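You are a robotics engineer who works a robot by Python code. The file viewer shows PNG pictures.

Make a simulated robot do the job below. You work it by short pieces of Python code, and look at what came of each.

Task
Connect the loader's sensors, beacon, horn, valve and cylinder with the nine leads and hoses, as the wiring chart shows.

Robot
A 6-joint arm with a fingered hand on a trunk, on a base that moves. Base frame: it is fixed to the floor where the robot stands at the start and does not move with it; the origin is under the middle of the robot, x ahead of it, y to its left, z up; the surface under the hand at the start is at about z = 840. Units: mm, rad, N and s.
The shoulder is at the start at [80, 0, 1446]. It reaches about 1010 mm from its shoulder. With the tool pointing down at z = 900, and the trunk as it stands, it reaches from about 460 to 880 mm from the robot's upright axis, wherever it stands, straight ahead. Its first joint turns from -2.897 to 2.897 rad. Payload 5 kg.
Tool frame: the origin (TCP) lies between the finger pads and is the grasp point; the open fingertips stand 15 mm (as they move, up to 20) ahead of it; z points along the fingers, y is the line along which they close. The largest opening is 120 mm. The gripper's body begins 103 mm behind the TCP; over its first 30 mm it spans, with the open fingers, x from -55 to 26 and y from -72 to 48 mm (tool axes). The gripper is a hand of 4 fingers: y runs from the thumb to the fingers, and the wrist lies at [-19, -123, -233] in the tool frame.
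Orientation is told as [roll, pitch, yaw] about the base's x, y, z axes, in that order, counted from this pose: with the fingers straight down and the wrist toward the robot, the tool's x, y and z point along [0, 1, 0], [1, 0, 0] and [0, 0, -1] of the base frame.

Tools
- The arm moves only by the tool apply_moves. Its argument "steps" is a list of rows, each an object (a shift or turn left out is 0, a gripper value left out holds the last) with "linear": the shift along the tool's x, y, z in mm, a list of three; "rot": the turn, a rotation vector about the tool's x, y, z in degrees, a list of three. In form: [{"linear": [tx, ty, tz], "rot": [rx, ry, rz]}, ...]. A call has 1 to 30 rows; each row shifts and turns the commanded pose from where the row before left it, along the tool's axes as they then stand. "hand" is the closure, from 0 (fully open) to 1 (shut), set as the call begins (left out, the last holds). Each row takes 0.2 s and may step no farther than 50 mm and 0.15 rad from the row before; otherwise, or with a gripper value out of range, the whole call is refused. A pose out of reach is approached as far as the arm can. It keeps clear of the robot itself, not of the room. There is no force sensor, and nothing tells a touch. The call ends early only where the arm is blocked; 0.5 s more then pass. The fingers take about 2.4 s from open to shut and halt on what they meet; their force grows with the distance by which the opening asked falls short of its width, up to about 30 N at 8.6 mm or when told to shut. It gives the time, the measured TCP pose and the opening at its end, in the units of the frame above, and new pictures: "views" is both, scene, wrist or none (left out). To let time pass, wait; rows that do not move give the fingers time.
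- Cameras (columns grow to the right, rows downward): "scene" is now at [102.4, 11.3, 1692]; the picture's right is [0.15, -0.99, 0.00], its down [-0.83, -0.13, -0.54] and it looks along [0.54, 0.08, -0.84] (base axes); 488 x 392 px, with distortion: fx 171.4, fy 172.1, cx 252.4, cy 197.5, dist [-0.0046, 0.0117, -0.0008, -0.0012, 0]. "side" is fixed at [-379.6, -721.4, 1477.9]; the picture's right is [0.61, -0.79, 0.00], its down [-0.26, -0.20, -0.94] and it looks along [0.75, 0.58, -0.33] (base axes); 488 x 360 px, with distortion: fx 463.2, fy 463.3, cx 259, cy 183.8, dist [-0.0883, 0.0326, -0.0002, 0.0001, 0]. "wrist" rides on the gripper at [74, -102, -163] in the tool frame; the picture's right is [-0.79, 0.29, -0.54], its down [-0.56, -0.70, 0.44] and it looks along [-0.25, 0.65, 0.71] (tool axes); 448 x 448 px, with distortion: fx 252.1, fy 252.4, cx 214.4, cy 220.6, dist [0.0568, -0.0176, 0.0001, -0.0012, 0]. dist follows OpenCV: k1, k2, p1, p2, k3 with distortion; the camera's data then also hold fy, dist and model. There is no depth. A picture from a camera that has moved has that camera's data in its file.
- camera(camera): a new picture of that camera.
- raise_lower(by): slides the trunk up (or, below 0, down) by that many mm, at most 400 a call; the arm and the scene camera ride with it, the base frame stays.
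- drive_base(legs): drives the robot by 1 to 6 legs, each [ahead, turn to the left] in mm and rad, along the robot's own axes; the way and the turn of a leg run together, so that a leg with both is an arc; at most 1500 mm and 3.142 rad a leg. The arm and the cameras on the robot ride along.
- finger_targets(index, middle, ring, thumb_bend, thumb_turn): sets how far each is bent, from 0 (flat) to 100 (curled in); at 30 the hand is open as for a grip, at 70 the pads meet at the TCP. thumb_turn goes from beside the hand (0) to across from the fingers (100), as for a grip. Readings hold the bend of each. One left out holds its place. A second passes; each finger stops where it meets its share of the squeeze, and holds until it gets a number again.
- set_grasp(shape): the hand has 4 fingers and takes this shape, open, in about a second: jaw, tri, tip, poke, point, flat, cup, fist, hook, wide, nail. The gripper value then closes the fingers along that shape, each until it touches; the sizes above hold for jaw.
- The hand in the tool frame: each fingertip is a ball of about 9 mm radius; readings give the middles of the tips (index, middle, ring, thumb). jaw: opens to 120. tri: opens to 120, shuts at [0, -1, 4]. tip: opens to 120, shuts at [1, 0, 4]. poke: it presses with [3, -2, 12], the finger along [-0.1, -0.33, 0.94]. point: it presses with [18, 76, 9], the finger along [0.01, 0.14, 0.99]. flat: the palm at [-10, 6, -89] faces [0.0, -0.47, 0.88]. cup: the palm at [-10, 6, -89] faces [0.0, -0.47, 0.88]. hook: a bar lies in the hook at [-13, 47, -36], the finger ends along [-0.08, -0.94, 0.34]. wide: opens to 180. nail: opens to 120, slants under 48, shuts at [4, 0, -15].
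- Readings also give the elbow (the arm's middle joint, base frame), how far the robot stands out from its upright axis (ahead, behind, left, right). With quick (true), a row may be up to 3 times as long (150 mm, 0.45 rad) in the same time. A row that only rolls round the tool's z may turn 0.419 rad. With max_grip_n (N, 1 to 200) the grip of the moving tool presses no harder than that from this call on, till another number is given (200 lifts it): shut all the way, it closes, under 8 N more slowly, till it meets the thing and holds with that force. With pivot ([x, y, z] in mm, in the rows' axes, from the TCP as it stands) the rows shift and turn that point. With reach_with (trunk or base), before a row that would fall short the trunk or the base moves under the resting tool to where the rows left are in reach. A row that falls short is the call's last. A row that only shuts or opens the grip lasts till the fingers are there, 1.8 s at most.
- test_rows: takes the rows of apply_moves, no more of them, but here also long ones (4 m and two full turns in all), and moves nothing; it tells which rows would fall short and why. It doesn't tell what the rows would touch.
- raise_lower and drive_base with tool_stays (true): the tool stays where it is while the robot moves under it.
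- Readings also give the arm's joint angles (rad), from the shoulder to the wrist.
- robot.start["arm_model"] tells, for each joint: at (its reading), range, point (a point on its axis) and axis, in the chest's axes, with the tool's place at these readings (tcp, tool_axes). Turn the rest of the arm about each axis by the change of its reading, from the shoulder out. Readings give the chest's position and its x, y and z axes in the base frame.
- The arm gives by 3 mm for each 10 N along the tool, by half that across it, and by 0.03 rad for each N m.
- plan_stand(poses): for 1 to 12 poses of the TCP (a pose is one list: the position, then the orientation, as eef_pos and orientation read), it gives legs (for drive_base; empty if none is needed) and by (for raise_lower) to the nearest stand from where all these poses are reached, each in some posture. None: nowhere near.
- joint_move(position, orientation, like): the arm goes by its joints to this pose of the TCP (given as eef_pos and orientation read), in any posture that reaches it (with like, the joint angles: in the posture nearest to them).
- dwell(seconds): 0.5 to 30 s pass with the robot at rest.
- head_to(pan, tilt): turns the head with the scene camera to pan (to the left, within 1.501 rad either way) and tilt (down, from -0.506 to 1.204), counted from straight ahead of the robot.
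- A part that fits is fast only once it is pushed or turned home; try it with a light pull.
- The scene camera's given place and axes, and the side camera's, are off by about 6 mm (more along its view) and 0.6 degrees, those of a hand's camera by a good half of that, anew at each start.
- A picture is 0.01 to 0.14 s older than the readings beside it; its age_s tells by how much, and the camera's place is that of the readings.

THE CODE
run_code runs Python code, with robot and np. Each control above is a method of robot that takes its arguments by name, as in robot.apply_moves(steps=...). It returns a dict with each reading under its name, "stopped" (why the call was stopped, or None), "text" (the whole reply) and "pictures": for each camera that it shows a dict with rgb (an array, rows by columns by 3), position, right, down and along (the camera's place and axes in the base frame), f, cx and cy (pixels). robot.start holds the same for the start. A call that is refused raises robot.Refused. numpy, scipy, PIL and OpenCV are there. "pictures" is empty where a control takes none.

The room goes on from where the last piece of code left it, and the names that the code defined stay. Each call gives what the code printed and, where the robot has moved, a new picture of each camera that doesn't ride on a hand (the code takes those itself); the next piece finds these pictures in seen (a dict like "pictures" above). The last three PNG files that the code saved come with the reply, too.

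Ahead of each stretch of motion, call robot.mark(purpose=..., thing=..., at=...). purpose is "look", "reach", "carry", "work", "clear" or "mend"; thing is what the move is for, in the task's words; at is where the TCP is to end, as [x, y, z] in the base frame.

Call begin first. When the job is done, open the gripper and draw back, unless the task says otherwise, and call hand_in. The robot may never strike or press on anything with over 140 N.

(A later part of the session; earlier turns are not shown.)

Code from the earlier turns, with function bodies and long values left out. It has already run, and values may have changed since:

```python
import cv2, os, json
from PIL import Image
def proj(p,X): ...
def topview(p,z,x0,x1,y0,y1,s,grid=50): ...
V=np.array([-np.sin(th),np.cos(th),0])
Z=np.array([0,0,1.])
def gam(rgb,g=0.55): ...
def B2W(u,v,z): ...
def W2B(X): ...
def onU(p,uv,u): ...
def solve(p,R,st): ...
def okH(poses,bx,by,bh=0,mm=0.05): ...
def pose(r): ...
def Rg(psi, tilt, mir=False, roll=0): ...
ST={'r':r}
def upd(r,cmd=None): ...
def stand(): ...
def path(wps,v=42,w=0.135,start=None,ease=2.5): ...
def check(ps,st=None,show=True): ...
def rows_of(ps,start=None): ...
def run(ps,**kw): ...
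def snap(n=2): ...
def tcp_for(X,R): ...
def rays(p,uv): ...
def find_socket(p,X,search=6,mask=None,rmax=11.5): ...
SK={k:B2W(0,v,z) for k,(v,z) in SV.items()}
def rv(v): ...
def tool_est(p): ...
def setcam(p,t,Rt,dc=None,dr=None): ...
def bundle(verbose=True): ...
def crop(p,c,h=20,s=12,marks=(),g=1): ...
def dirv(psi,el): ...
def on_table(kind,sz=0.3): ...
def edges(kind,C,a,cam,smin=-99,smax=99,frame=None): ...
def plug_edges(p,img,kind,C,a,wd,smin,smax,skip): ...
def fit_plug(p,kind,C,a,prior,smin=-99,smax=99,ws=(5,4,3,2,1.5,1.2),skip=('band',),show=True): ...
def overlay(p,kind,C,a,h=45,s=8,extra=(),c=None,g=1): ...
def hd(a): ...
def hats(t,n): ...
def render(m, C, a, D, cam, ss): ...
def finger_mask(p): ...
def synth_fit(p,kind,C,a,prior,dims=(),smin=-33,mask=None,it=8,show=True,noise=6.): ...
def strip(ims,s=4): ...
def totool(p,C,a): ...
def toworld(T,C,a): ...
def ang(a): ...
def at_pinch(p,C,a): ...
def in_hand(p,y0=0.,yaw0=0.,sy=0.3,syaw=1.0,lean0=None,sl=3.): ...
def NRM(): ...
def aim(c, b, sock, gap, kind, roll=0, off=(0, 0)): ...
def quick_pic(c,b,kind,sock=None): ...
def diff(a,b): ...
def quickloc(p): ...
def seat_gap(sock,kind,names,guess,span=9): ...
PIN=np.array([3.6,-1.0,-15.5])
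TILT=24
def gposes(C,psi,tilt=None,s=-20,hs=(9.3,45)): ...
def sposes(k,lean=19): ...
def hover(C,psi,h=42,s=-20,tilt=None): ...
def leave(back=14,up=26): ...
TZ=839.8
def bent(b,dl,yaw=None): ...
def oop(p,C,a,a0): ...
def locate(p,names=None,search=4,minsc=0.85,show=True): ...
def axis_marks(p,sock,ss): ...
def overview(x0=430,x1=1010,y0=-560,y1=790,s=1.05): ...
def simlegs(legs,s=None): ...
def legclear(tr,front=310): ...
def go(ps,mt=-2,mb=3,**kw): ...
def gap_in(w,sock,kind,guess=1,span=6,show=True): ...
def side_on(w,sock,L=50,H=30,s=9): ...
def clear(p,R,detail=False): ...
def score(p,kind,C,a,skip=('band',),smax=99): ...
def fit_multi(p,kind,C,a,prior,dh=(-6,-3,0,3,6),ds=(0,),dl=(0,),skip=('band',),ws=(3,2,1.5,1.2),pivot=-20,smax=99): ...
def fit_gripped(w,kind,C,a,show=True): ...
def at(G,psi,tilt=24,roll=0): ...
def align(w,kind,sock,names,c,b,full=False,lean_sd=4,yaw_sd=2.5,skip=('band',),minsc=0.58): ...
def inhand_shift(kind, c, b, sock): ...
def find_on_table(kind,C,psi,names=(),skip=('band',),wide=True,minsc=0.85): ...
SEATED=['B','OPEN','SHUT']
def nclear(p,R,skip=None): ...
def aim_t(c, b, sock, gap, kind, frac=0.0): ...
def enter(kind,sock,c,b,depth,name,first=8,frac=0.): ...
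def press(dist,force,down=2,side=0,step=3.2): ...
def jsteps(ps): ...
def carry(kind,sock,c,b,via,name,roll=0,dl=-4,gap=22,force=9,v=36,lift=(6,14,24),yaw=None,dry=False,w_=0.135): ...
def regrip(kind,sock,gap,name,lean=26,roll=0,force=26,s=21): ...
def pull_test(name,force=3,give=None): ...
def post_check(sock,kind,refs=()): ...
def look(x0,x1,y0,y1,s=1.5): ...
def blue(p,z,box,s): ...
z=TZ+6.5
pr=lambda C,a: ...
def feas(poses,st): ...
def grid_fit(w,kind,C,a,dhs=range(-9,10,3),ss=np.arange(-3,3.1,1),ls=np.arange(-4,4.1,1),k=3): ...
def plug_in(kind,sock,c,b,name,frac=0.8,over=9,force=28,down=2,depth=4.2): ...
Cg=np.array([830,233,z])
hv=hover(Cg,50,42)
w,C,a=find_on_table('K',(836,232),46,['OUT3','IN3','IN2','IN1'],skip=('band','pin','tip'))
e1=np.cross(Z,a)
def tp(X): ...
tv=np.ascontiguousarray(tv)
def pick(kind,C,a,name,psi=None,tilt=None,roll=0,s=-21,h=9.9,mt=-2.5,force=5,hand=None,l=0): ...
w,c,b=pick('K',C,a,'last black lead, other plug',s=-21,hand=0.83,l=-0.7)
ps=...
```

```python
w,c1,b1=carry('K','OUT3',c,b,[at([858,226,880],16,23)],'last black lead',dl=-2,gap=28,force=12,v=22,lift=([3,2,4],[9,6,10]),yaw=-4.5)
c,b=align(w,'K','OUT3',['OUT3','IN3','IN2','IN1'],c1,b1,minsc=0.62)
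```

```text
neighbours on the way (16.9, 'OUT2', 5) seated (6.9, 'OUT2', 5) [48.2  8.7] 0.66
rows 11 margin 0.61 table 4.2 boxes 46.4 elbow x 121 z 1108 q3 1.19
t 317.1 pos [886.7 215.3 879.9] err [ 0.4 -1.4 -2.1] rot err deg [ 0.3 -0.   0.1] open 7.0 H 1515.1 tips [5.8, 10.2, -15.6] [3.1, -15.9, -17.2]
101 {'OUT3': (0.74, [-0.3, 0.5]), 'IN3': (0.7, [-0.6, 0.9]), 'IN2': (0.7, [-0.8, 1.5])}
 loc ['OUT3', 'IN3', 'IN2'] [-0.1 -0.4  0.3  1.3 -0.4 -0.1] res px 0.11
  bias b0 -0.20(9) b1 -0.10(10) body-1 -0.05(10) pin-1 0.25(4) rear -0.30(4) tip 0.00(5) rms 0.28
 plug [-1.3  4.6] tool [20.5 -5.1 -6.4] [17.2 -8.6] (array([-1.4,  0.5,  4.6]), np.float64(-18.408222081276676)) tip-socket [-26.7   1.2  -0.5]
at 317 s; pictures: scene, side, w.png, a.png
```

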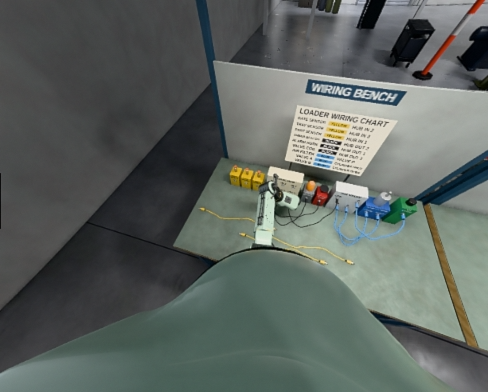

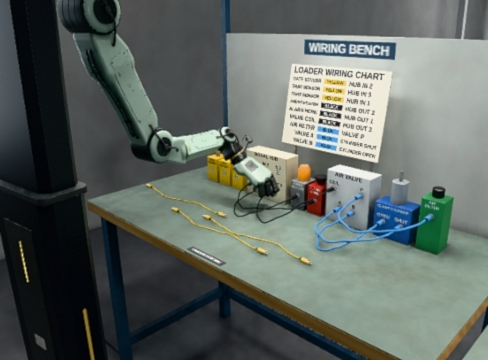

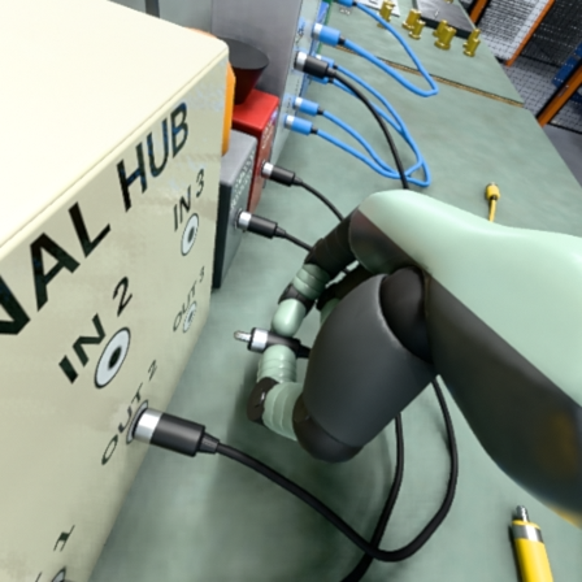

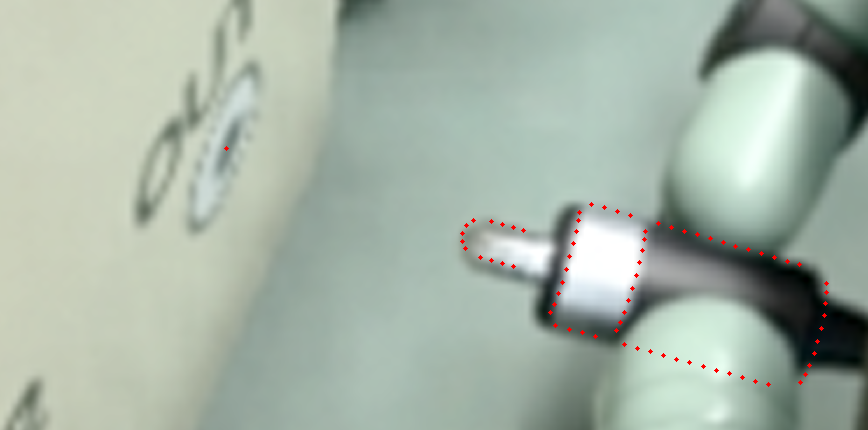

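```python
def plug_in(kind,sock,c,b,name,frac=0.8,over=9,force=30,down=0.7,depth=4.5):
    w,g,s,gap,i1=enter(kind,sock,c,b,depth,name,first=6,frac=frac); ims=[i1]
    d=W2B(toworld(w['T'],c-g*b,b)[0]+gap*toworld(w['T'],c,b)[1])-W2B(SK[sock]); ok=(gap<7.7 or g<1.6) and g<3.2 and s>6
    if ok:
        p0,Ra=ST['cmd']; ST['cmd']=(p0,Ra); n=NRM(); dist=gap+over; ks=list(np.arange(1,dist-1,2.5))+[dist-0.5,dist]
        cor=-0.7*np.clip(d[1],-1.5,1.5)*V-0.7*np.clip(d[2],-1.5,1.5)*Z
        go([(p0+k*n+min(1,k/3)*cor-min(1,k/10)*down*Z,Ra) for k in ks],hand=1.0,max_grip_n=force,mb=-6)
        w,g,s,gap,i2=inhand_shift(kind,c,b,sock); ims.append(i2); Image.fromarray(side_on(w,sock)).save('b.png')
    Image.fromarray(np.hstack(ims)).save('a.png'); return w,gap,ok
c=c+np.array([0,-0.2,0.15])
fin=aim_t(c,b,'OUT3',-9.7,'K',0.6); print(nclear(*fin),clear(*fin))
w,gap,ok=plug_in('K','OUT3',c,b,'last black lead',frac=0.6)
```

```text
(8.0, 'OUT2', 5) (np.float64(48.21323053289336), np.float64(8.45767618634078))
rows 6 margin 0.59 table 46.7 boxes 13.7 elbow x 258 z 1147 q3 0.98
t 318.7 pos [916.9 213.  882.4] err [-0.1  0.4  0.6] rot err deg [-0.5 -0.1 -0.2] open 6.0 H 1515.1 tips [4.5, 10.2, -15.1] [1.9, -16.3, -16.5]
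 loc [] [0. 0. 0. 0. 0. 0.] res px 0.00
 slid 1.2 (support 17) face-socket [-7.3 -0.  -0.6] chest 0.0003
rows 8 margin 0.61 table 47.8 boxes -2.7 elbow x 304 z 1173 q3 0.87
t 320.6 pos [925.  210.1 879.7] err [-8.2 -0.9 -1.7] rot err deg [-0.4  0.  -0.3] open 4.4 H 1515.0 tips [5.0, 9.6, -14.0] [-2.4, -13.8, -18.1]
 loc [] [0. 0. 0. 0. 0. 0.] res px 0.00
 slid 12.8 (support 0) face-socket [-10.7  -1.5  -3.4] chest 0.0022
at 321 s; pictures: scene, side, b.png, a.png
```

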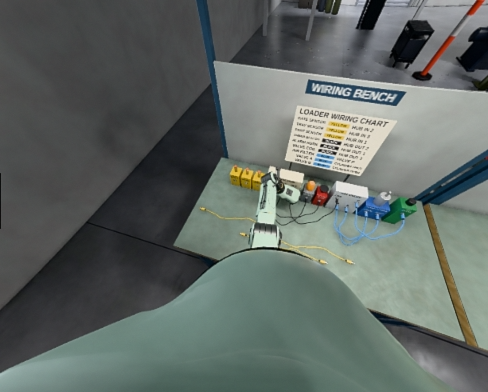

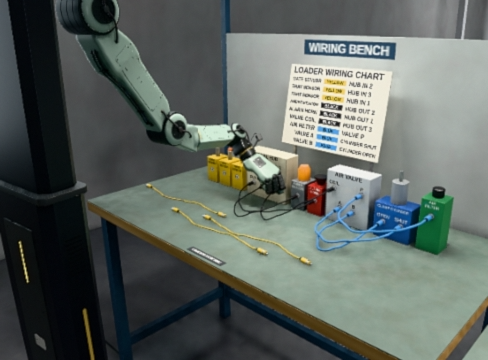

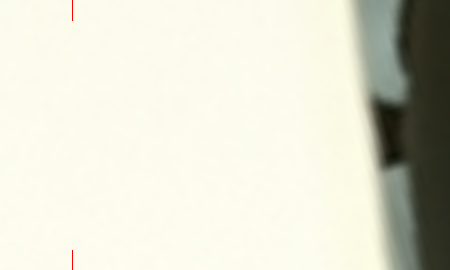

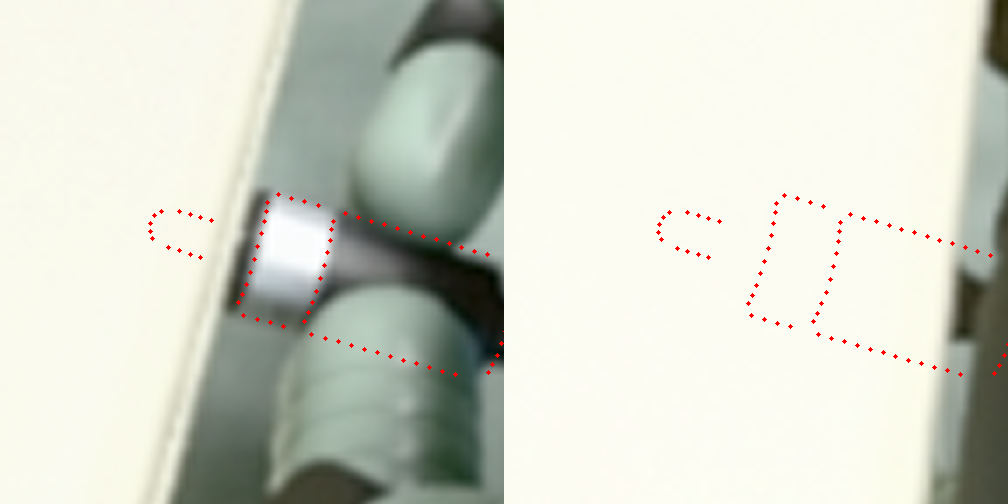

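```python
pull_test('last black lead',give=8); n=NRM()
Rn=Rg(-6.5,25); G=SK['OUT3']-25.5*n+1*Z
robot.mark(purpose='clear',thing='last black lead',at=tcp_for(G,Rn).tolist())
ps=[ST['cmd']]+path([(tcp_for(G,Rn),Rn)],v=7,w=0.06); print(min(nclear(*x) for x in ps))
go(ps,hand=0.84,max_grip_n=8)
w=post_check('OUT3','K',[('OUT2','K'),('BEACON','K')]); ST['cmd']=w['T']
Image.fromarray(np.hstack([overlay(w,'K',SK['OUT3'],NRM(),40,7,g=0.8),cv2.resize(w['rgb'],(560,560))])).save('a.png')
```

```text
t 322.2 pos [922.4 212.4 882.6] err [1.7 0.2 1.2] rot err deg [-0.5 -0.1 -0.3] open 5.2 H 1514.2 tips [5.0, 9.6, -14.0] [-0.1, -15.4, -17.4]
 chest 0.0
(4.8, 'OUT2', 5)
rows 6 margin 0.61 table 46.2 boxes 9.8 elbow x 266 z 1150 q3 0.96
t 324.4 pos [917.8 213.8 879.2] err [-0.2 -1.1 -1. ] rot err deg [-0.2  0.3 -0.3] open 19.6 H 1514.2 tips [3.8, 18.4, -14.5] [3.3, -19.8, -17.1]
 loc [] [0. 0. 0. 0. 0. 0.] res px 0.00
  OUT3 face-socket [-5.5  0.3 -0. ]
 pinch (array([-0.4, -0.8,  0.8]), np.float64(-19.877180634469923))
  OUT2 face-socket [-0.8  0.5  0. ]
  BEACON face-socket [-0.5  0.9 -0. ]
at 324 s; pictures: scene, side, b.png, a.png
```

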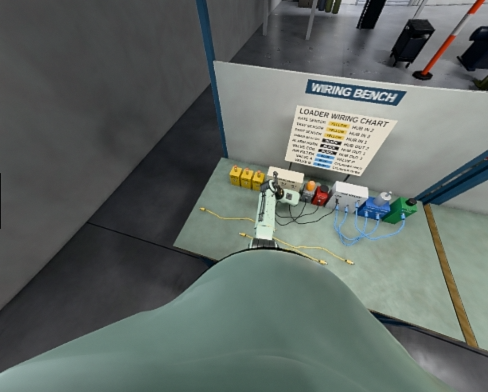

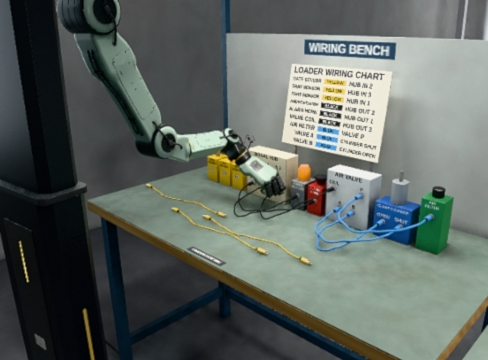

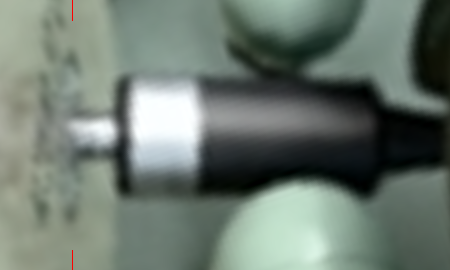

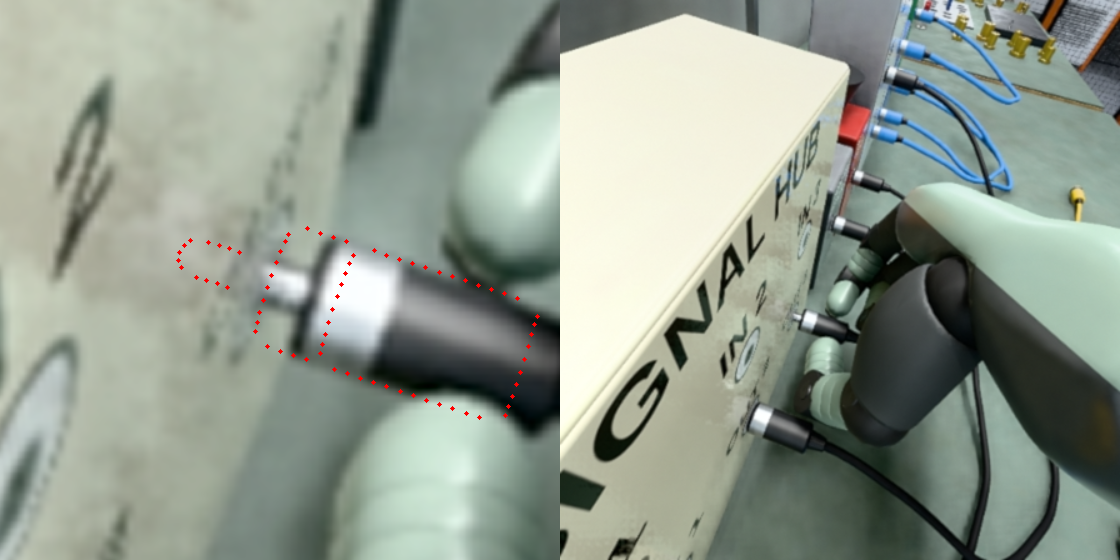

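```python
def repress(kind,sock,name,w,over=10.5,s=22):
    C3,a3=gap_in(w,sock,kind,4,5); (x,y,zz),s0=at_pinch(w,C3,a3); gap=(SK[sock]-C3)@NRM(); p0,Ra=w['T']; ST['cmd']=w['T']
    p1=p0+np.clip(-s0-s,-3,3)*NRM()+(0.2-y)*V*0.8-zz*0.8*Z
    robot.mark(purpose='work',thing=name,at=(p1+gap*NRM()).tolist())
    run([(p1,Ra)],hand=1.0,max_grip_n=30); run([(p1,Ra)])
    press(gap+over,30,down=0,step=2.5); w=snap(); quickloc(w); gap_in(w,sock,kind,1,5); Image.fromarray(side_on(w,sock)).save('b.png'); return w
w=repress('K','OUT3','last black lead',w)
```

```text
OUT3 face-socket [-5.5  0.3 -0. ]
t 325.1 pos [917.2 214.3 879.9] err [ 1.1 -1.4  0.9] rot err deg [-0.2  0.1 -0.1] open 10.2 H 1514.2 tips [5.0, 14.0, -14.4] [2.8, -16.6, -16.3]
t 325.8 pos [917.2 214.  879.6] err [ 1.1 -1.7  0.6] rot err deg [-0.1  0.1 -0.1] open 6.9 H 1514.2 tips [5.7, 11.3, -14.9] [3.4, -14.3, -17.9]
rows 8 margin 0.72 table 45.0 boxes 2.4 elbow x 269 z 1151 q3 1.03
t 327.7 pos [921.6 214.4 879.2] err [-10.4   0.3   0.2] rot err deg [-0.  -0.3 -0. ] open 6.6 H 1514.3 tips [5.7, 11.3, -14.9] [0.2, -14.3, -18.9]
 loc [] [0. 0. 0. 0. 0. 0.] res px 0.00
  OUT3 face-socket [-5.  -0.2  0. ]
at 328 s; pictures: scene, side, b.png
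```

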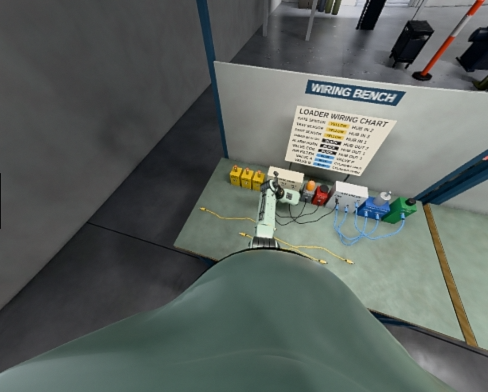

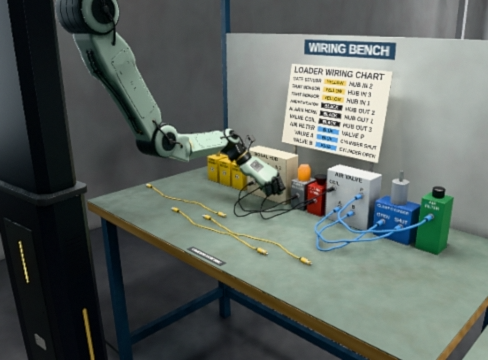

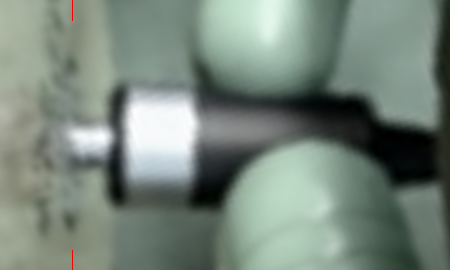

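```python
p0,Ra=ST['cmd']
go([(p0-1.0*V+0.3*Z,Ra),(p0-2.0*V+0.8*Z,Ra),(p0-2.8*V+0.2*Z+0.5*n,Ra),(p0-2.6*V-0.4*Z+0.8*n,Ra)],hand=1.0,max_grip_n=30,mb=-6)
w=snap(); quickloc(w); gap_in(w,'OUT3','K',3,5); gap_in(w,'OUT2','K',0,3); gap_in(w,'BEACON','K',0,3); Image.fromarray(side_on(w,'OUT3')).save('b.png'); print(ST['r']['chest axes'][0])
```

```text
rows 4 margin 0.75 table 44.6 boxes 1.6 elbow x 290 z 1164 q3 0.99
t 328.7 pos [922.4 213.1 879.5] err [-10.2   1.6   0.9] rot err deg [-0.  -0.4  0.2] open 6.7 H 1513.8 tips [5.7, 11.3, -14.9] [0.2, -14.3, -18.9]
 loc [] [0. 0. 0. 0. 0. 0.] res px 0.00
  OUT3 face-socket [-4.6  1.   0. ]
  OUT2 face-socket [-0.3  0.6  0. ]
  BEACON face-socket [0.  0.5 0. ]
[0.9991, 0.0425, 0.0029]
at 329 s; pictures: scene, side, b.png
```

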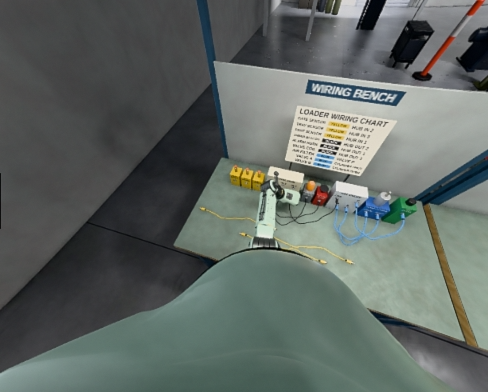

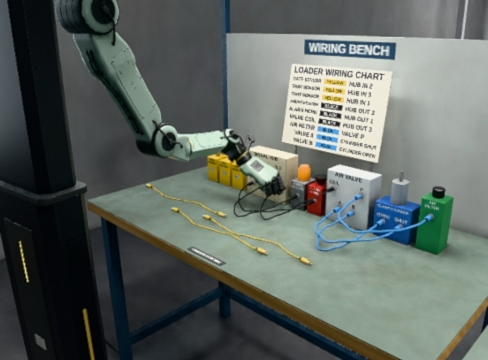

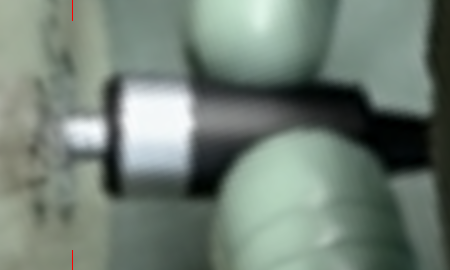

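```python
p0,Ra=ST['cmd']
go([(p0+1.2*Z-1*n,Ra),(p0+2.4*Z-1*n,Ra),(p0+3.2*Z,Ra),(p0+3.2*Z+0.3*n,Ra)],hand=1.0,max_grip_n=30,mb=-6)
w=snap(); quickloc(w); gap_in(w,'OUT3','K',3,5); gap_in(w,'OUT2','K',0,3); gap_in(w,'BEACON','K',0,3); Image.fromarray(side_on(w,'OUT3')).save('b.png'); print(ST['r']['chest axes'][0])
```

```text
rows 4 margin 0.75 table 45.8 boxes 1.3 elbow x 287 z 1161 q3 1.01
t 329.9 pos [922.7 212.  881.6] err [-10.2   0.6  -0.2] rot err deg [-0.  -0.1  0.1] open 6.2 H 1514.1 tips [5.7, 11.3, -14.9] [-1.2, -14.1, -18.2]
 loc [] [0. 0. 0. 0. 0. 0.] res px 0.00
  OUT3 face-socket [-4.2 -0.7  0. ]
  OUT2 face-socket [-1.2  0.2 -0. ]
  BEACON face-socket [-0.8  0.3 -0. ]
[0.9991, 0.0422, 0.0021]
at 330 s; pictures: scene, side, b.png
```

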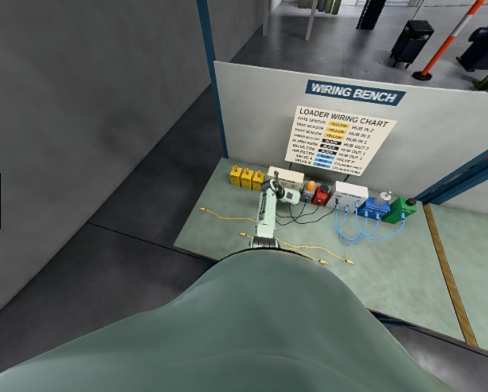

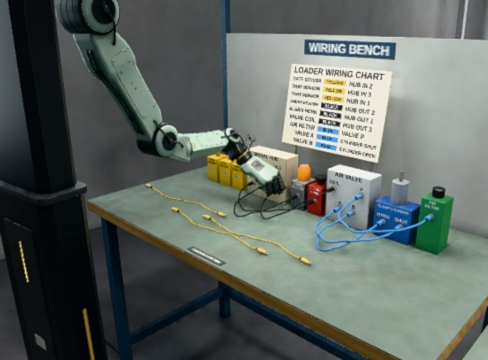

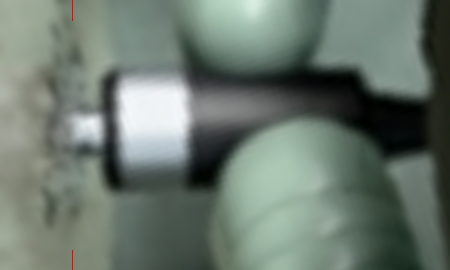

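```python
p0,Ra=ST['cmd']
go([(p0+1.5*n+0.3*Z,Ra),(p0+3*n+0.5*Z,Ra),(p0+4*n+0.5*Z,Ra),(p0+4.3*n+0.5*Z,Ra)],hand=1.0,max_grip_n=30,mb=-6)
w=snap(); quickloc(w); gap_in(w,'OUT3','K',2,5); gap_in(w,'OUT2','K',0,3); gap_in(w,'BEACON','K',0,3); Image.fromarray(side_on(w,'OUT3')).save('b.png'); print(ST['r']['chest axes'][0])
```

```text
rows 4 margin 0.75 table 48.1 boxes -3.0 elbow x 291 z 1164 q3 0.99
t 330.8 pos [925.  213.  881.3] err [-12.2   2.   -1. ] rot err deg [-0.  -0.   0.1] open 6.2 H 1513.5 tips [5.7, 11.3, -14.9] [-2.5, -12.9, -18.3]
 loc [] [0. 0. 0. 0. 0. 0.] res px 0.00
  OUT3 face-socket [-2.1  0.4  0. ]
  OUT2 face-socket [-1.5  3.1 -0. ]
  BEACON face-socket [-1.   1.8  0. ]
[0.9991, 0.0422, 0.0024]
at 331 s; pictures: scene, side, b.png
```

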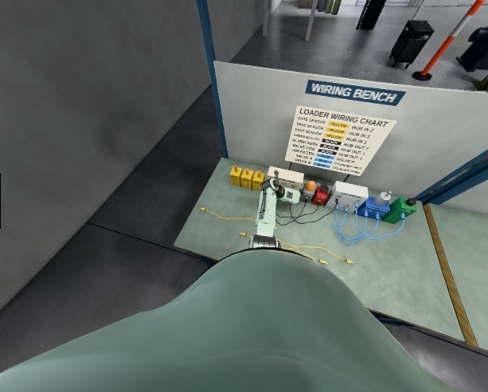

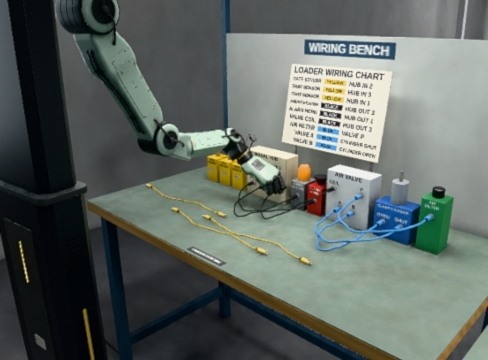

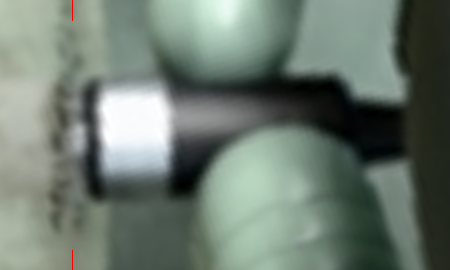

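```python
p0,Ra=ST['cmd']
go([(p0+1.0*Z-0.3*V,Ra),(p0+1.2*Z-1.2*V+0.5*n,Ra),(p0+0.4*Z-1.0*V+1.0*n,Ra),(p0+0.4*Z+0.3*V+1.0*n,Ra)],hand=1.0,max_grip_n=30,mb=-6)
w=snap(); quickloc(w); gap_in(w,'OUT3','K',1,4); gap_in(w,'OUT2','K',0,3); gap_in(w,'BEACON','K',0,3); Image.fromarray(np.vstack([side_on(w,'OUT3'),side_on(w,'OUT2')])).save('b.png'); print(ST['r']['chest axes'][0])
```

```text
rows 4 margin 0.75 table 48.7 boxes -4.0 elbow x 294 z 1165 q3 0.99
t 331.7 pos [925.4 212.7 881.6] err [-12.8   1.5  -1.1] rot err deg [-0.  -0.   0.1] open 6.3 H 1513.5 tips [5.7, 11.3, -14.9] [-2.5, -12.9, -18.3]
 loc [] [0. 0. 0. 0. 0. 0.] res px 0.00
  OUT3 face-socket [-2.   0.1  0. ]
  OUT2 face-socket [-1.5  2.  -0. ]
  BEACON face-socket [-1.   1.9  0. ]
[0.9991, 0.0424, 0.0028]
at 332 s; pictures: scene, side, b.png
```

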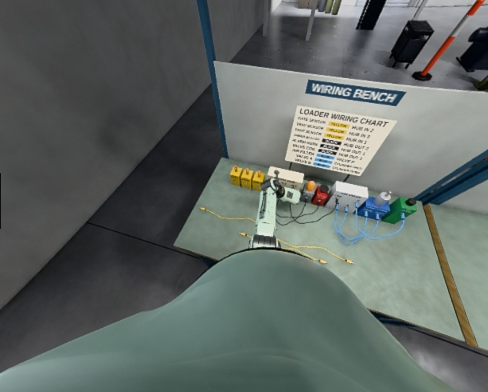

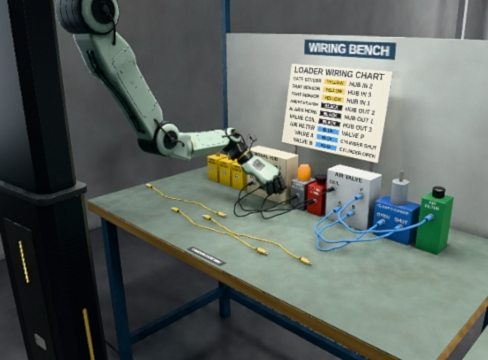

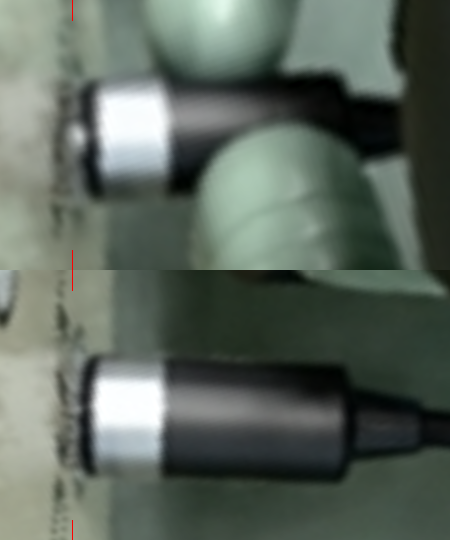

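```python
p0,Ra=ST['cmd']
robot.mark(purpose='work',thing='light pull on last black lead',at=(p0-17*n).tolist())
run([(p0-0.5*n-1.2*Z+0.5*V,Ra),(p0-4*n-1.6*Z+0.8*V,Ra)],hand=1.0,max_grip_n=30)
pull_test('last black lead',give=8)
w=post_check('OUT3','K',[('OUT2','K'),('BEACON','K')]); ST['cmd']=w['T']
Image.fromarray(np.vstack([side_on(w,'OUT3',50,26,14),side_on(w,'OUT2',50,26,14)])).save('b.png')
```

```text
t 332.4 pos [925.3 213.1 881.6] err [-9.   0.7  0.5] rot err deg [ 0.  -0.3 -0.1] open 6.3 H 1513.8 tips [5.7, 11.3, -14.9] [-2.5, -12.9, -18.3]
t 333.9 pos [921.4 214.  882.4] err [-0.5  0.4  1.3] rot err deg [ 0.1 -0.2  0.2] open 7.0 H 1514.3 tips [5.7, 11.3, -14.9] [2.0, -16.6, -17.0]
 chest -0.0001
 loc [] [0. 0. 0. 0. 0. 0.] res px 0.00
  OUT3 face-socket [-1.  -1.1 -0. ]
 pinch (array([-1.6,  2.4,  3.6]), np.float64(-20.454501926729133))
  OUT2 face-socket [-0.9  0.8 -0. ]
  BEACON face-socket [-0.6  1.3  0. ]
at 334 s; pictures: scene, side, b.png
```

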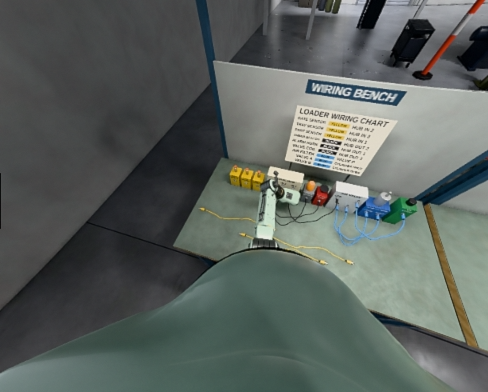

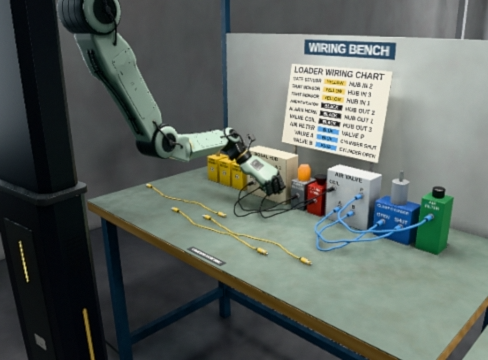

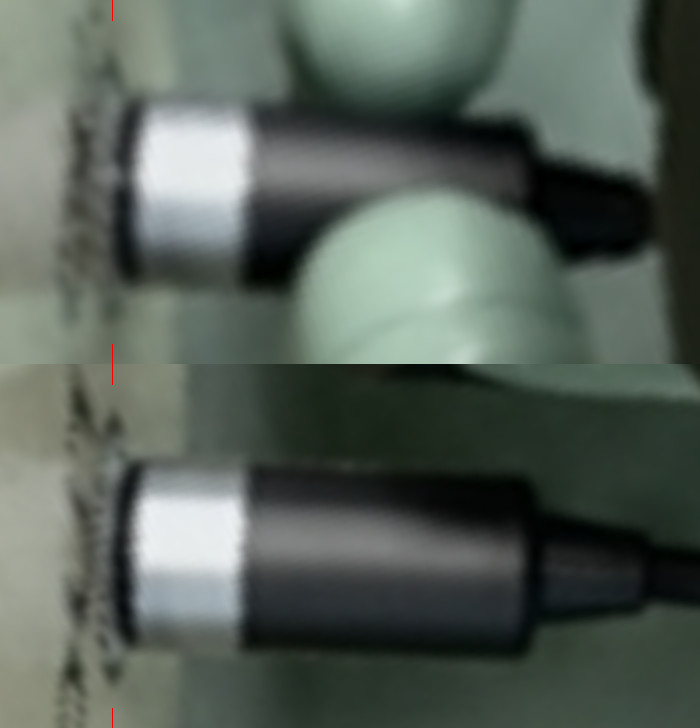

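```python
SEATED.append('OUT3'); st=stand(); print(st)
def trow(poses):
    r=robot.test_rows(steps=rows_of(poses)); return r['text'][:260].replace('\n',' | ')
mid=at([800,330,960],40)
for nm,Cx,psi,tl,rl in (('Y3l',(676,331),85,24,0),('Y2l',(654,465),85,24,0),('Y2l',(654,465),90,22,6)):
    R=Rg(psi,tl,False,rl); G=np.r_[Cx,TZ+10]-21*dirv(np.radians(85),0); P=[(tcp_for(G+40*Z,R),R),(tcp_for(G,R),R)]
    print(nm,feas(P,st),trow([mid]+P))
for H in (1514,1540,1560):
    s_=st[:3]+(H,)
    print(H,'Y3r',[feas(gposes((611,-135),psi,25,hs=(10,42)),s_) for psi in (-95,-90)],'Y2r',[feas(gposes((589,3),psi,25,hs=(10,42)),s_) for psi in (-95,-88)])
    print('   ',[(k,feas(sposes(k,22),s_)[0]) for k in ('IN1','IN2','PART')],feas(gposes((654,465),85),s_),feas(sposes('GATE',22),(337,318,st[2],H)))
Image.fromarray(overview()).save('a.png')
```

```text
(215.8, 313.1, np.float64(0.04231283423640989), 1514.3)
Y3l [(0.71, 15, 1111, 1.86), (0.84, 20, 1110, 1.73)] every row is in reach | fingertips at the last pose, as now bent (base frame): [[687.0, 310.0, 849.0], [668.0, 277.0, 889.0], [663.0, 254.0, 888.0], [659.0, 309.0, 850.0]]
Y2l [(0.63, -31, 1121, 1.93), (0.76, -24, 1119, 1.8)] would fall short: row 2, 3 (row 2: the arm would meet the robot's body; short by 77.0 mm and 0.297 rad; the last pose is in reach with the trunk moved by -250.0 mm; with reach_with the robot looks for a place from which the rows are in reach) | fingertips at the
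Y2l [(0.64, -4, 1114, 1.93), (0.76, 0, 1113, 1.8)] would fall short: row 2 (row 2: the arm would meet the robot's body; short by 12.0 mm and 0.052 rad; another posture of the arm reaches the last pose; with reach_with the robot looks for a place from which the rows are in reach) | fingertips at the last pose, as
1514 Y3r [[(0.16, 275, 1191, 0.65), (0.25, 260, 1177, 0.85)], [(0.26, 258, 1174, 0.78), (0.27, 246, 1164, 0.95)]] Y2r [[(0.09, 203, 1129, 1.16), (0.01, 196, 1126, 1.29)], [(0.13, 183, 1121, 1.24), (0.05, 177, 1119, 1.36)]]
    [('IN1', (0.47, 303, 1175, 1.12)), ('IN2', (0.51, 288, 1163, 1.21)), ('PART', (0.44, 363, 1241, 0.47))] [(0.76, -24, 1118, 1.8), (0.65, -30, 1120, 1.92)] [(0.41, 298, 1214, 0.65), (0.25, 241, 1170, 0.96)]
1540 Y3r [[None, (0.18, 272, 1213, 0.69)], [(0.17, 275, 1216, 0.57), (0.27, 255, 1198, 0.81)]] Y2r [[(0.05, 211, 1158, 1.05), (0.08, 201, 1154, 1.19)], [(0.16, 191, 1150, 1.13), (0.12, 182, 1147, 1.27)]]
    [('IN1', (0.53, 306, 1203, 1.03)), ('IN2', (0.57, 290, 1190, 1.12)), ('PART', None)] [(0.82, -17, 1143, 1.71), (0.73, -26, 1145, 1.83)] [None, (0.33, 248, 1202, 0.84)]
1560 Y3r [[None, (0.11, 287, 1249, 0.52)], [None, (0.21, 265, 1227, 0.68)]] Y2r [[(0.01, 221, 1182, 0.94), (0.08, 207, 1176, 1.1)], [(0.11, 199, 1173, 1.04), (0.17, 187, 1169, 1.19)]]
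    [('IN1', (0.58, 310, 1226, 0.95)), ('IN2', (0.62, 293, 1212, 1.05)), ('PART', None)] [(0.83, -11, 1161, 1.64), (0.8, -22, 1164, 1.77)] [None, (0.31, 256, 1230, 0.71)]
at 334 s; pictures: scene, side, a.png
```

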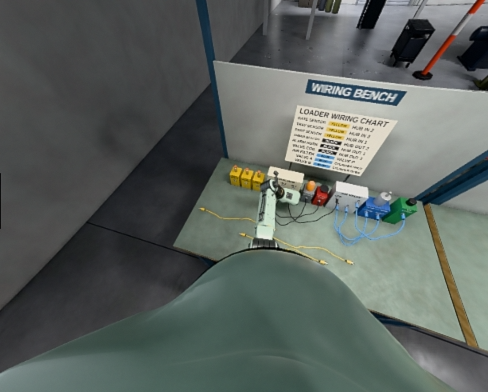

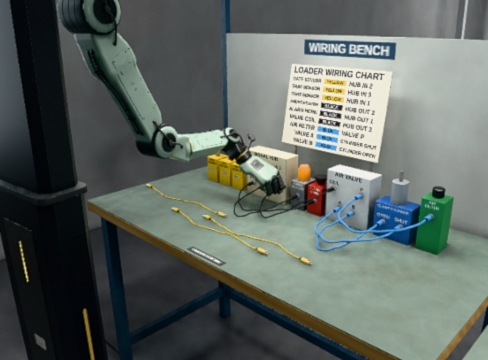

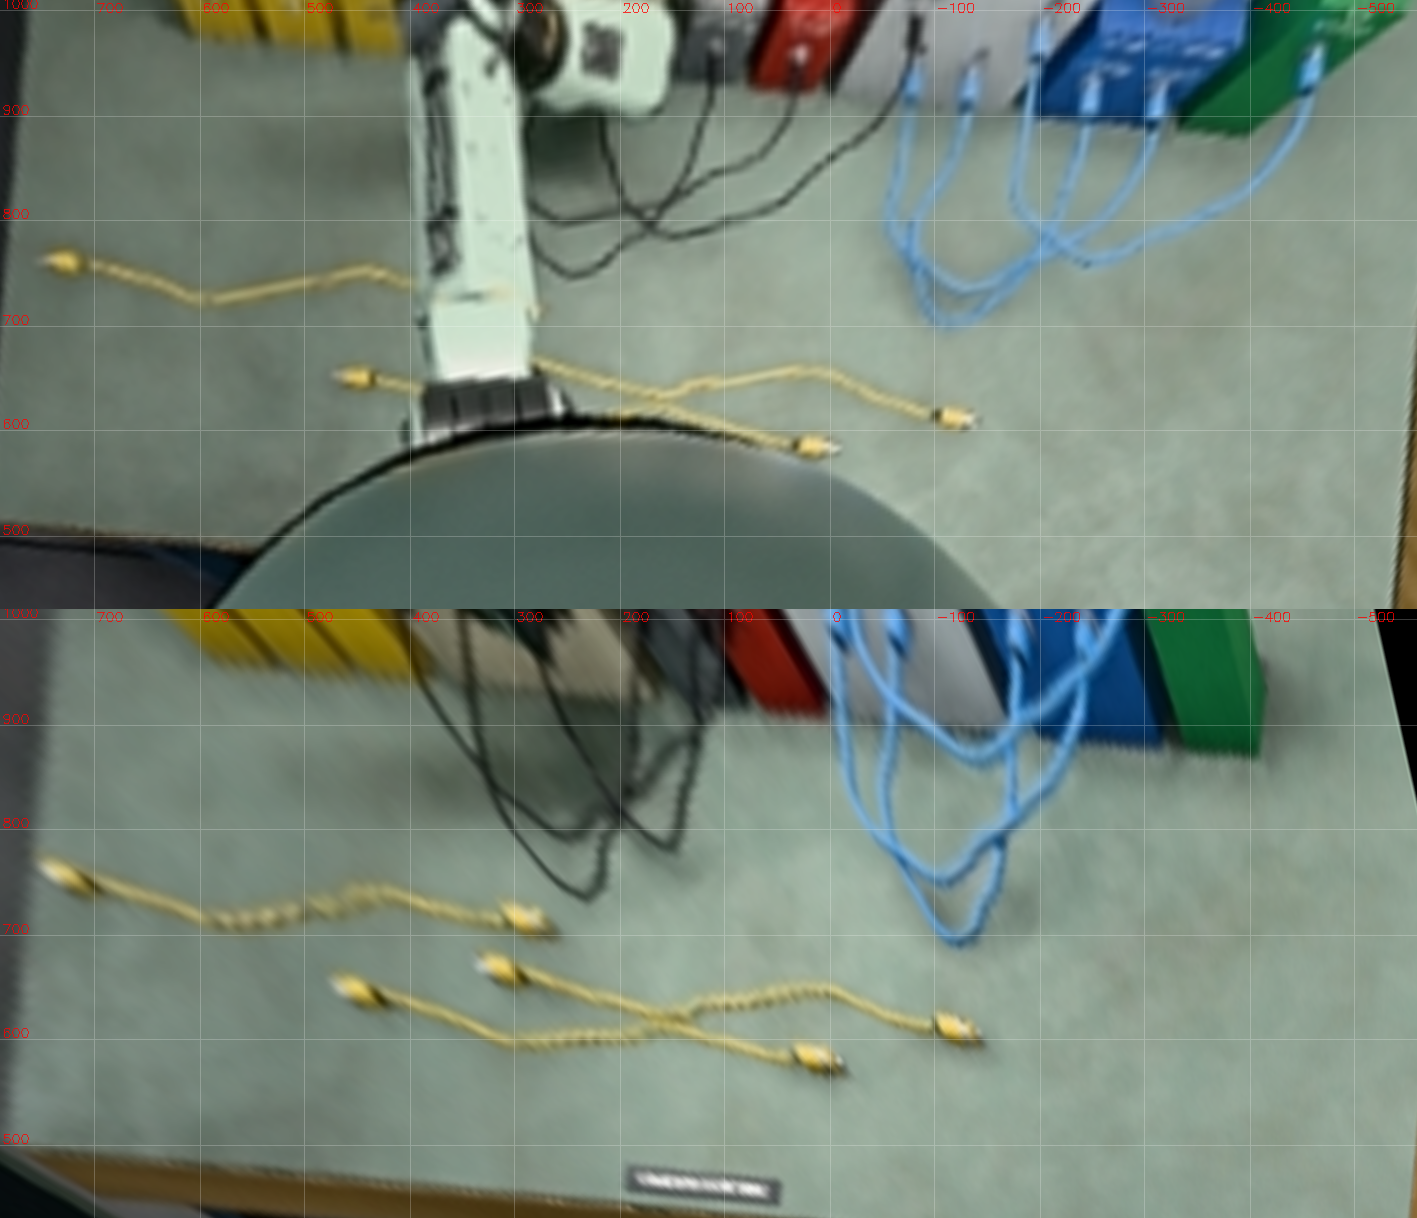

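```python
Cg=np.array([588,2,z]); hv=hover(Cg,-95,32,tilt=27); Rn=Rg(-88,27); hv=(hv[0]+hv[1]@PIN-Rn@PIN,Rn)
ps=[ST['cmd']]*2+path([leave(14,26),at([770,130,950],-40,25),at([665,60,905],-72,27),hv],v=44)
o=check(ps); print(o[:,0].round(2).tolist()); print(min(nclear(*x) for x in ps[2:])); jsteps(ps)
print(robot.test_rows(steps=rows_of(ps)[:30])['text'][:200]); print(feas(gposes(Cg,-93,26,hs=(10,25)),st))
```

```text
rows 16 margin 0.07 table 31.5 boxes 12.7 elbow x 194 z 1123 q3 1.10
[0.73, 0.73, 0.68, 0.58, 0.47, 0.38, 0.3, 0.24, 0.18, 0.15, 0.12, 0.1, 0.09, 0.08, 0.07, 0.07]
(9.1, 'OUT3', 4)
 max joint step [0.06, 0.03, 0.0, 0.1, 0.02, 0.11, 0.1] q5 range -1.94 -1.28
every row is in reach
fingertips at the last pose, as now bent (base frame): [[595.0, 19.0, 881.0], [608.0, 57.0, 919.0], [611.0, 81.0, 917.0], [622.0, 24.0, 882.0]]
[(0.11, 197, 1126, 1.18), (0.07, 193, 1125, 1.24)]
at 334 s; pictures: scene, side
```

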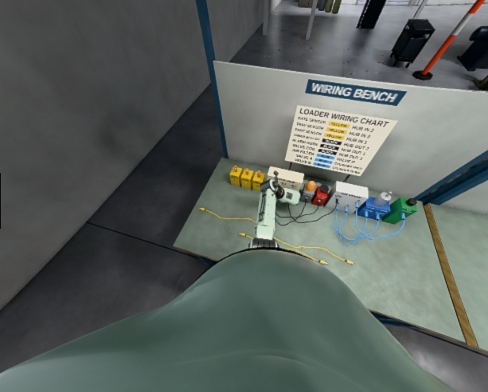

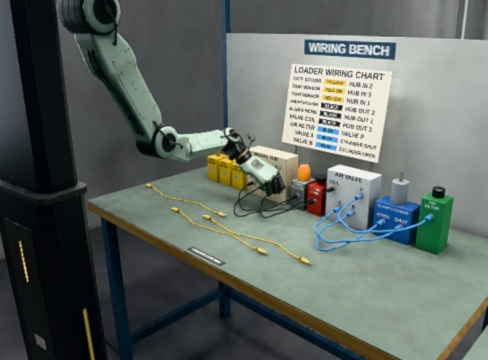

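```python
robot.mark(purpose='reach',thing='first yellow lead',at=hv[0].tolist())
go(ps,hand=0.8,max_grip_n=5,mb=2)
w,C,a=find_on_table('Y',(588,2),-95,[],skip=('band','pin','tip'))
```

```text
rows 16 margin 0.07 table 31.5 boxes 12.7 elbow x 194 z 1123 q3 1.10
t 338.3 pos [606.3  15.5 867. ] err [ 0.6 -1.8  1.3] rot err deg [-0.3 -0.2  0.2] open 25.0 H 1514.3 tips [4.0, 22.2, -14.2] [2.9, -21.7, -15.8]
 loc [] [0. 0. 0. 0. 0. 0.] res px 0.00
  bias b0 0.50(10) b1 -0.10(10) body+1 0.00(12) body-1 0.00(12) rear 0.40(10) rms 0.30
 plug [581.5  -0.4 846.3] [-96.6   0. ]
at 338 s; pictures: scene, side, a.png
```

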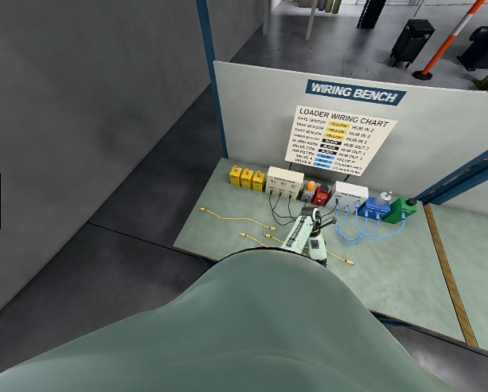

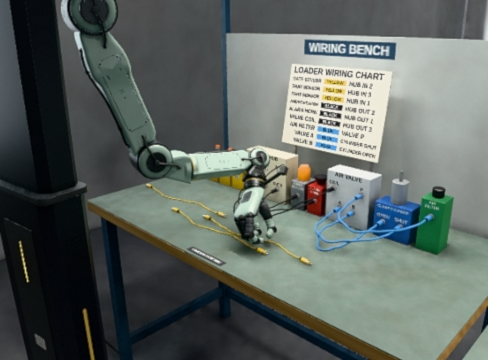

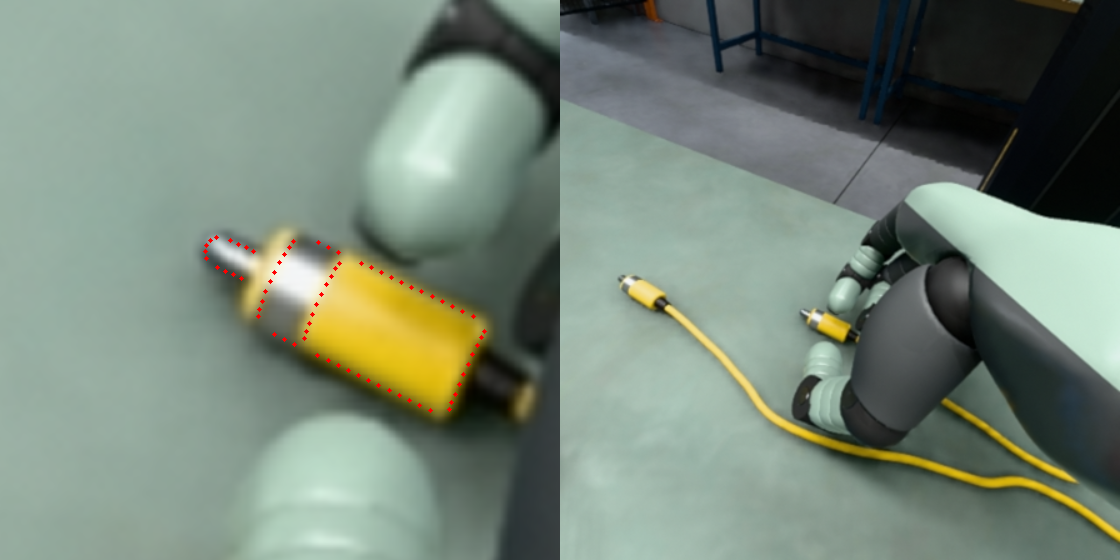

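```python
print(feas(gposes(C,-94,26,hs=(10,25)),st))
w,c,b=pick('Y',C,a,'first yellow lead',psi=-94,tilt=26,s=-22)
via=[at([640,40,895],-72,27),at([745,105,1000],-38,30),at([830,215,1030],-14,28),at([868,318,985],-6,24)]
ps=carry('Y','IN1',c,b,via,'first yellow lead',dl=-2,gap=30,force=11,dry=True,v=38,lift=([2,0,5],[6,1,12]))
print(check(ps)[:,0].round(2).tolist())
print([int(np.linalg.norm(p+R@PIN-[651,435,846])) for p,R in ps])
```

```text
[(0.11, 194, 1126, 1.19), (0.07, 190, 1124, 1.25)]
rows 6 margin 0.06 table 0.1 boxes 173.0 elbow x 188 z 1123 q3 1.19
t 339.8 pos [583.2  19.2 834. ] err [ 0.5  1.3 -0.2] rot err deg [ 0.1 -0.  -0.4] open 25.1 H 1514.9 tips [4.0, 22.2, -14.2] [3.4, -21.9, -16.3]
t 340.5 pos [583.4  19.1 833.5] err [ 0.7  1.2 -0.7] rot err deg [ 0.2 -0.1 -0.4] open 15.5 H 1514.8 tips [4.0, 13.8, -15.0] [3.8, -17.9, -16.7]
t 341.4 pos [582.6  19.6 834.6] err [-0.1  1.7 -0.1] rot err deg [ 0.2  0.  -0.4] open 8.0 H 1514.8 tips [5.2, 10.6, -13.1] [3.2, -16.6, -17.0]
 loc [] [0. 0. 0. 0. 0. 0.] res px 0.00
[[40.8, 3.0, 0.0, 1.0], [39.4, 3.0, 0.0, 2.0], [37.6, 0.0, 0.0, 1.0], [32.9, 6.0, 0.0, 2.0], [32.1, 3.0, 1.0, 1.0], [31.7, 6.0, 1.0, 2.0]]
  bias b0 0.20(10) b1 -0.10(10) body+1 0.30(2) body-1 0.00(12) pin-1 -0.05(4) rear 0.40(5) tip -0.90(5) rms 0.37
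 gripped [583.   -0.6 846.8] [-94.8  -0.8] tool [23.  -2.5 -2.8] [26.6  0.5] (array([-1.1,  0.4,  2.3]), np.float64(-22.340195249556135))
 neighbours on the way (59.1, 'OUT1', 4) seated (53.1, 'OUT1', 4) [112.8  13.7] 0.49
rows 19 margin 0.07 table 5.2 boxes 53.4 elbow x 167 z 1116 q3 1.20
 max joint step [0.06, 0.04, 0.0, 0.11, 0.05, 0.05, 0.11] q5 range -1.94 -1.58
rows 19 margin 0.07 table 5.2 boxes 53.4 elbow x 167 z 1116 q3 1.20
[0.09, 0.07, 0.09, 0.11, 0.14, 0.16, 0.17, 0.18, 0.2, 0.24, 0.26, 0.27, 0.29, 0.32, 0.31, 0.32, 0.34, 0.39, 0.42]
[417, 416, 413, 406, 400, 393, 387, 383, 380, 376, 367, 358, 348, 337, 319, 299, 284, 281, 282]
at 341 s; pictures: scene, side, g.png
```

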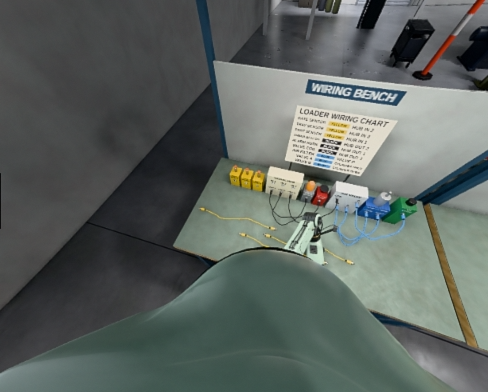

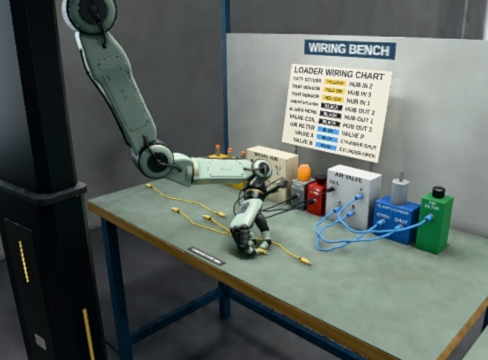

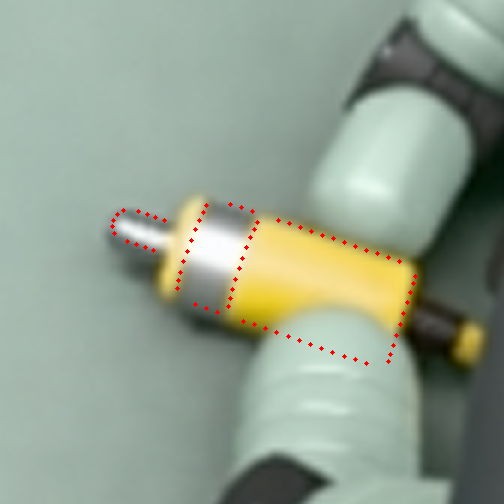

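```python
for Cx,psi in (((654,465),95),((658,445),105),((662,430),115),((665,420),125)): print(Cx,psi,feas(gposes(Cx,psi,hs=(10,45)),st))
via=[at([650,30,905],-74,28),at([765,65,1020],-54,33),at([850,135,1115],-42,38),at([858,250,1060],-18,31),at([866,325,985],-6,25)]
ps=carry('Y','IN1',c,b,via,'first yellow lead',dl=-2,gap=30,force=11,dry=True,v=40,lift=([2,0,5],[6,1,12]))
print(check(ps)[:,0].round(2).tolist())
print([int(np.linalg.norm(p+R@PIN-[651,435,846])) for p,R in ps])
```

```text
(654, 465) 95 [(0.8, -5, 1114, 1.77), (0.68, -11, 1115, 1.88)]
(658, 445) 105 [(0.86, 25, 1109, 1.71), (0.74, 19, 1110, 1.82)]
(662, 430) 115 [(0.81, 60, 1105, 1.63), (0.73, 55, 1106, 1.75)]
(665, 420) 125 [(0.67, 95, 1105, 1.54), (0.6, 90, 1105, 1.66)]
 neighbours on the way (59.1, 'OUT1', 4) seated (53.1, 'OUT1', 4) [112.8  13.7] 0.49
rows 21 margin 0.07 table 5.2 boxes 53.4 elbow x 192 z 1124 q3 1.20
 max joint step [0.06, 0.04, 0.0, 0.11, 0.05, 0.06, 0.1] q5 range -1.94 -1.58
rows 21 margin 0.07 table 5.2 boxes 53.4 elbow x 192 z 1124 q3 1.20
[0.09, 0.07, 0.08, 0.11, 0.13, 0.13, 0.13, 0.12, 0.12, 0.12, 0.11, 0.1, 0.11, 0.13, 0.16, 0.2, 0.24, 0.28, 0.33, 0.39, 0.42]
[417, 416, 414, 411, 409, 409, 411, 415, 422, 430, 441, 451, 451, 428, 398, 367, 338, 310, 285, 277, 282]
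at 341 s; pictures: none, as the robot has not moved
```

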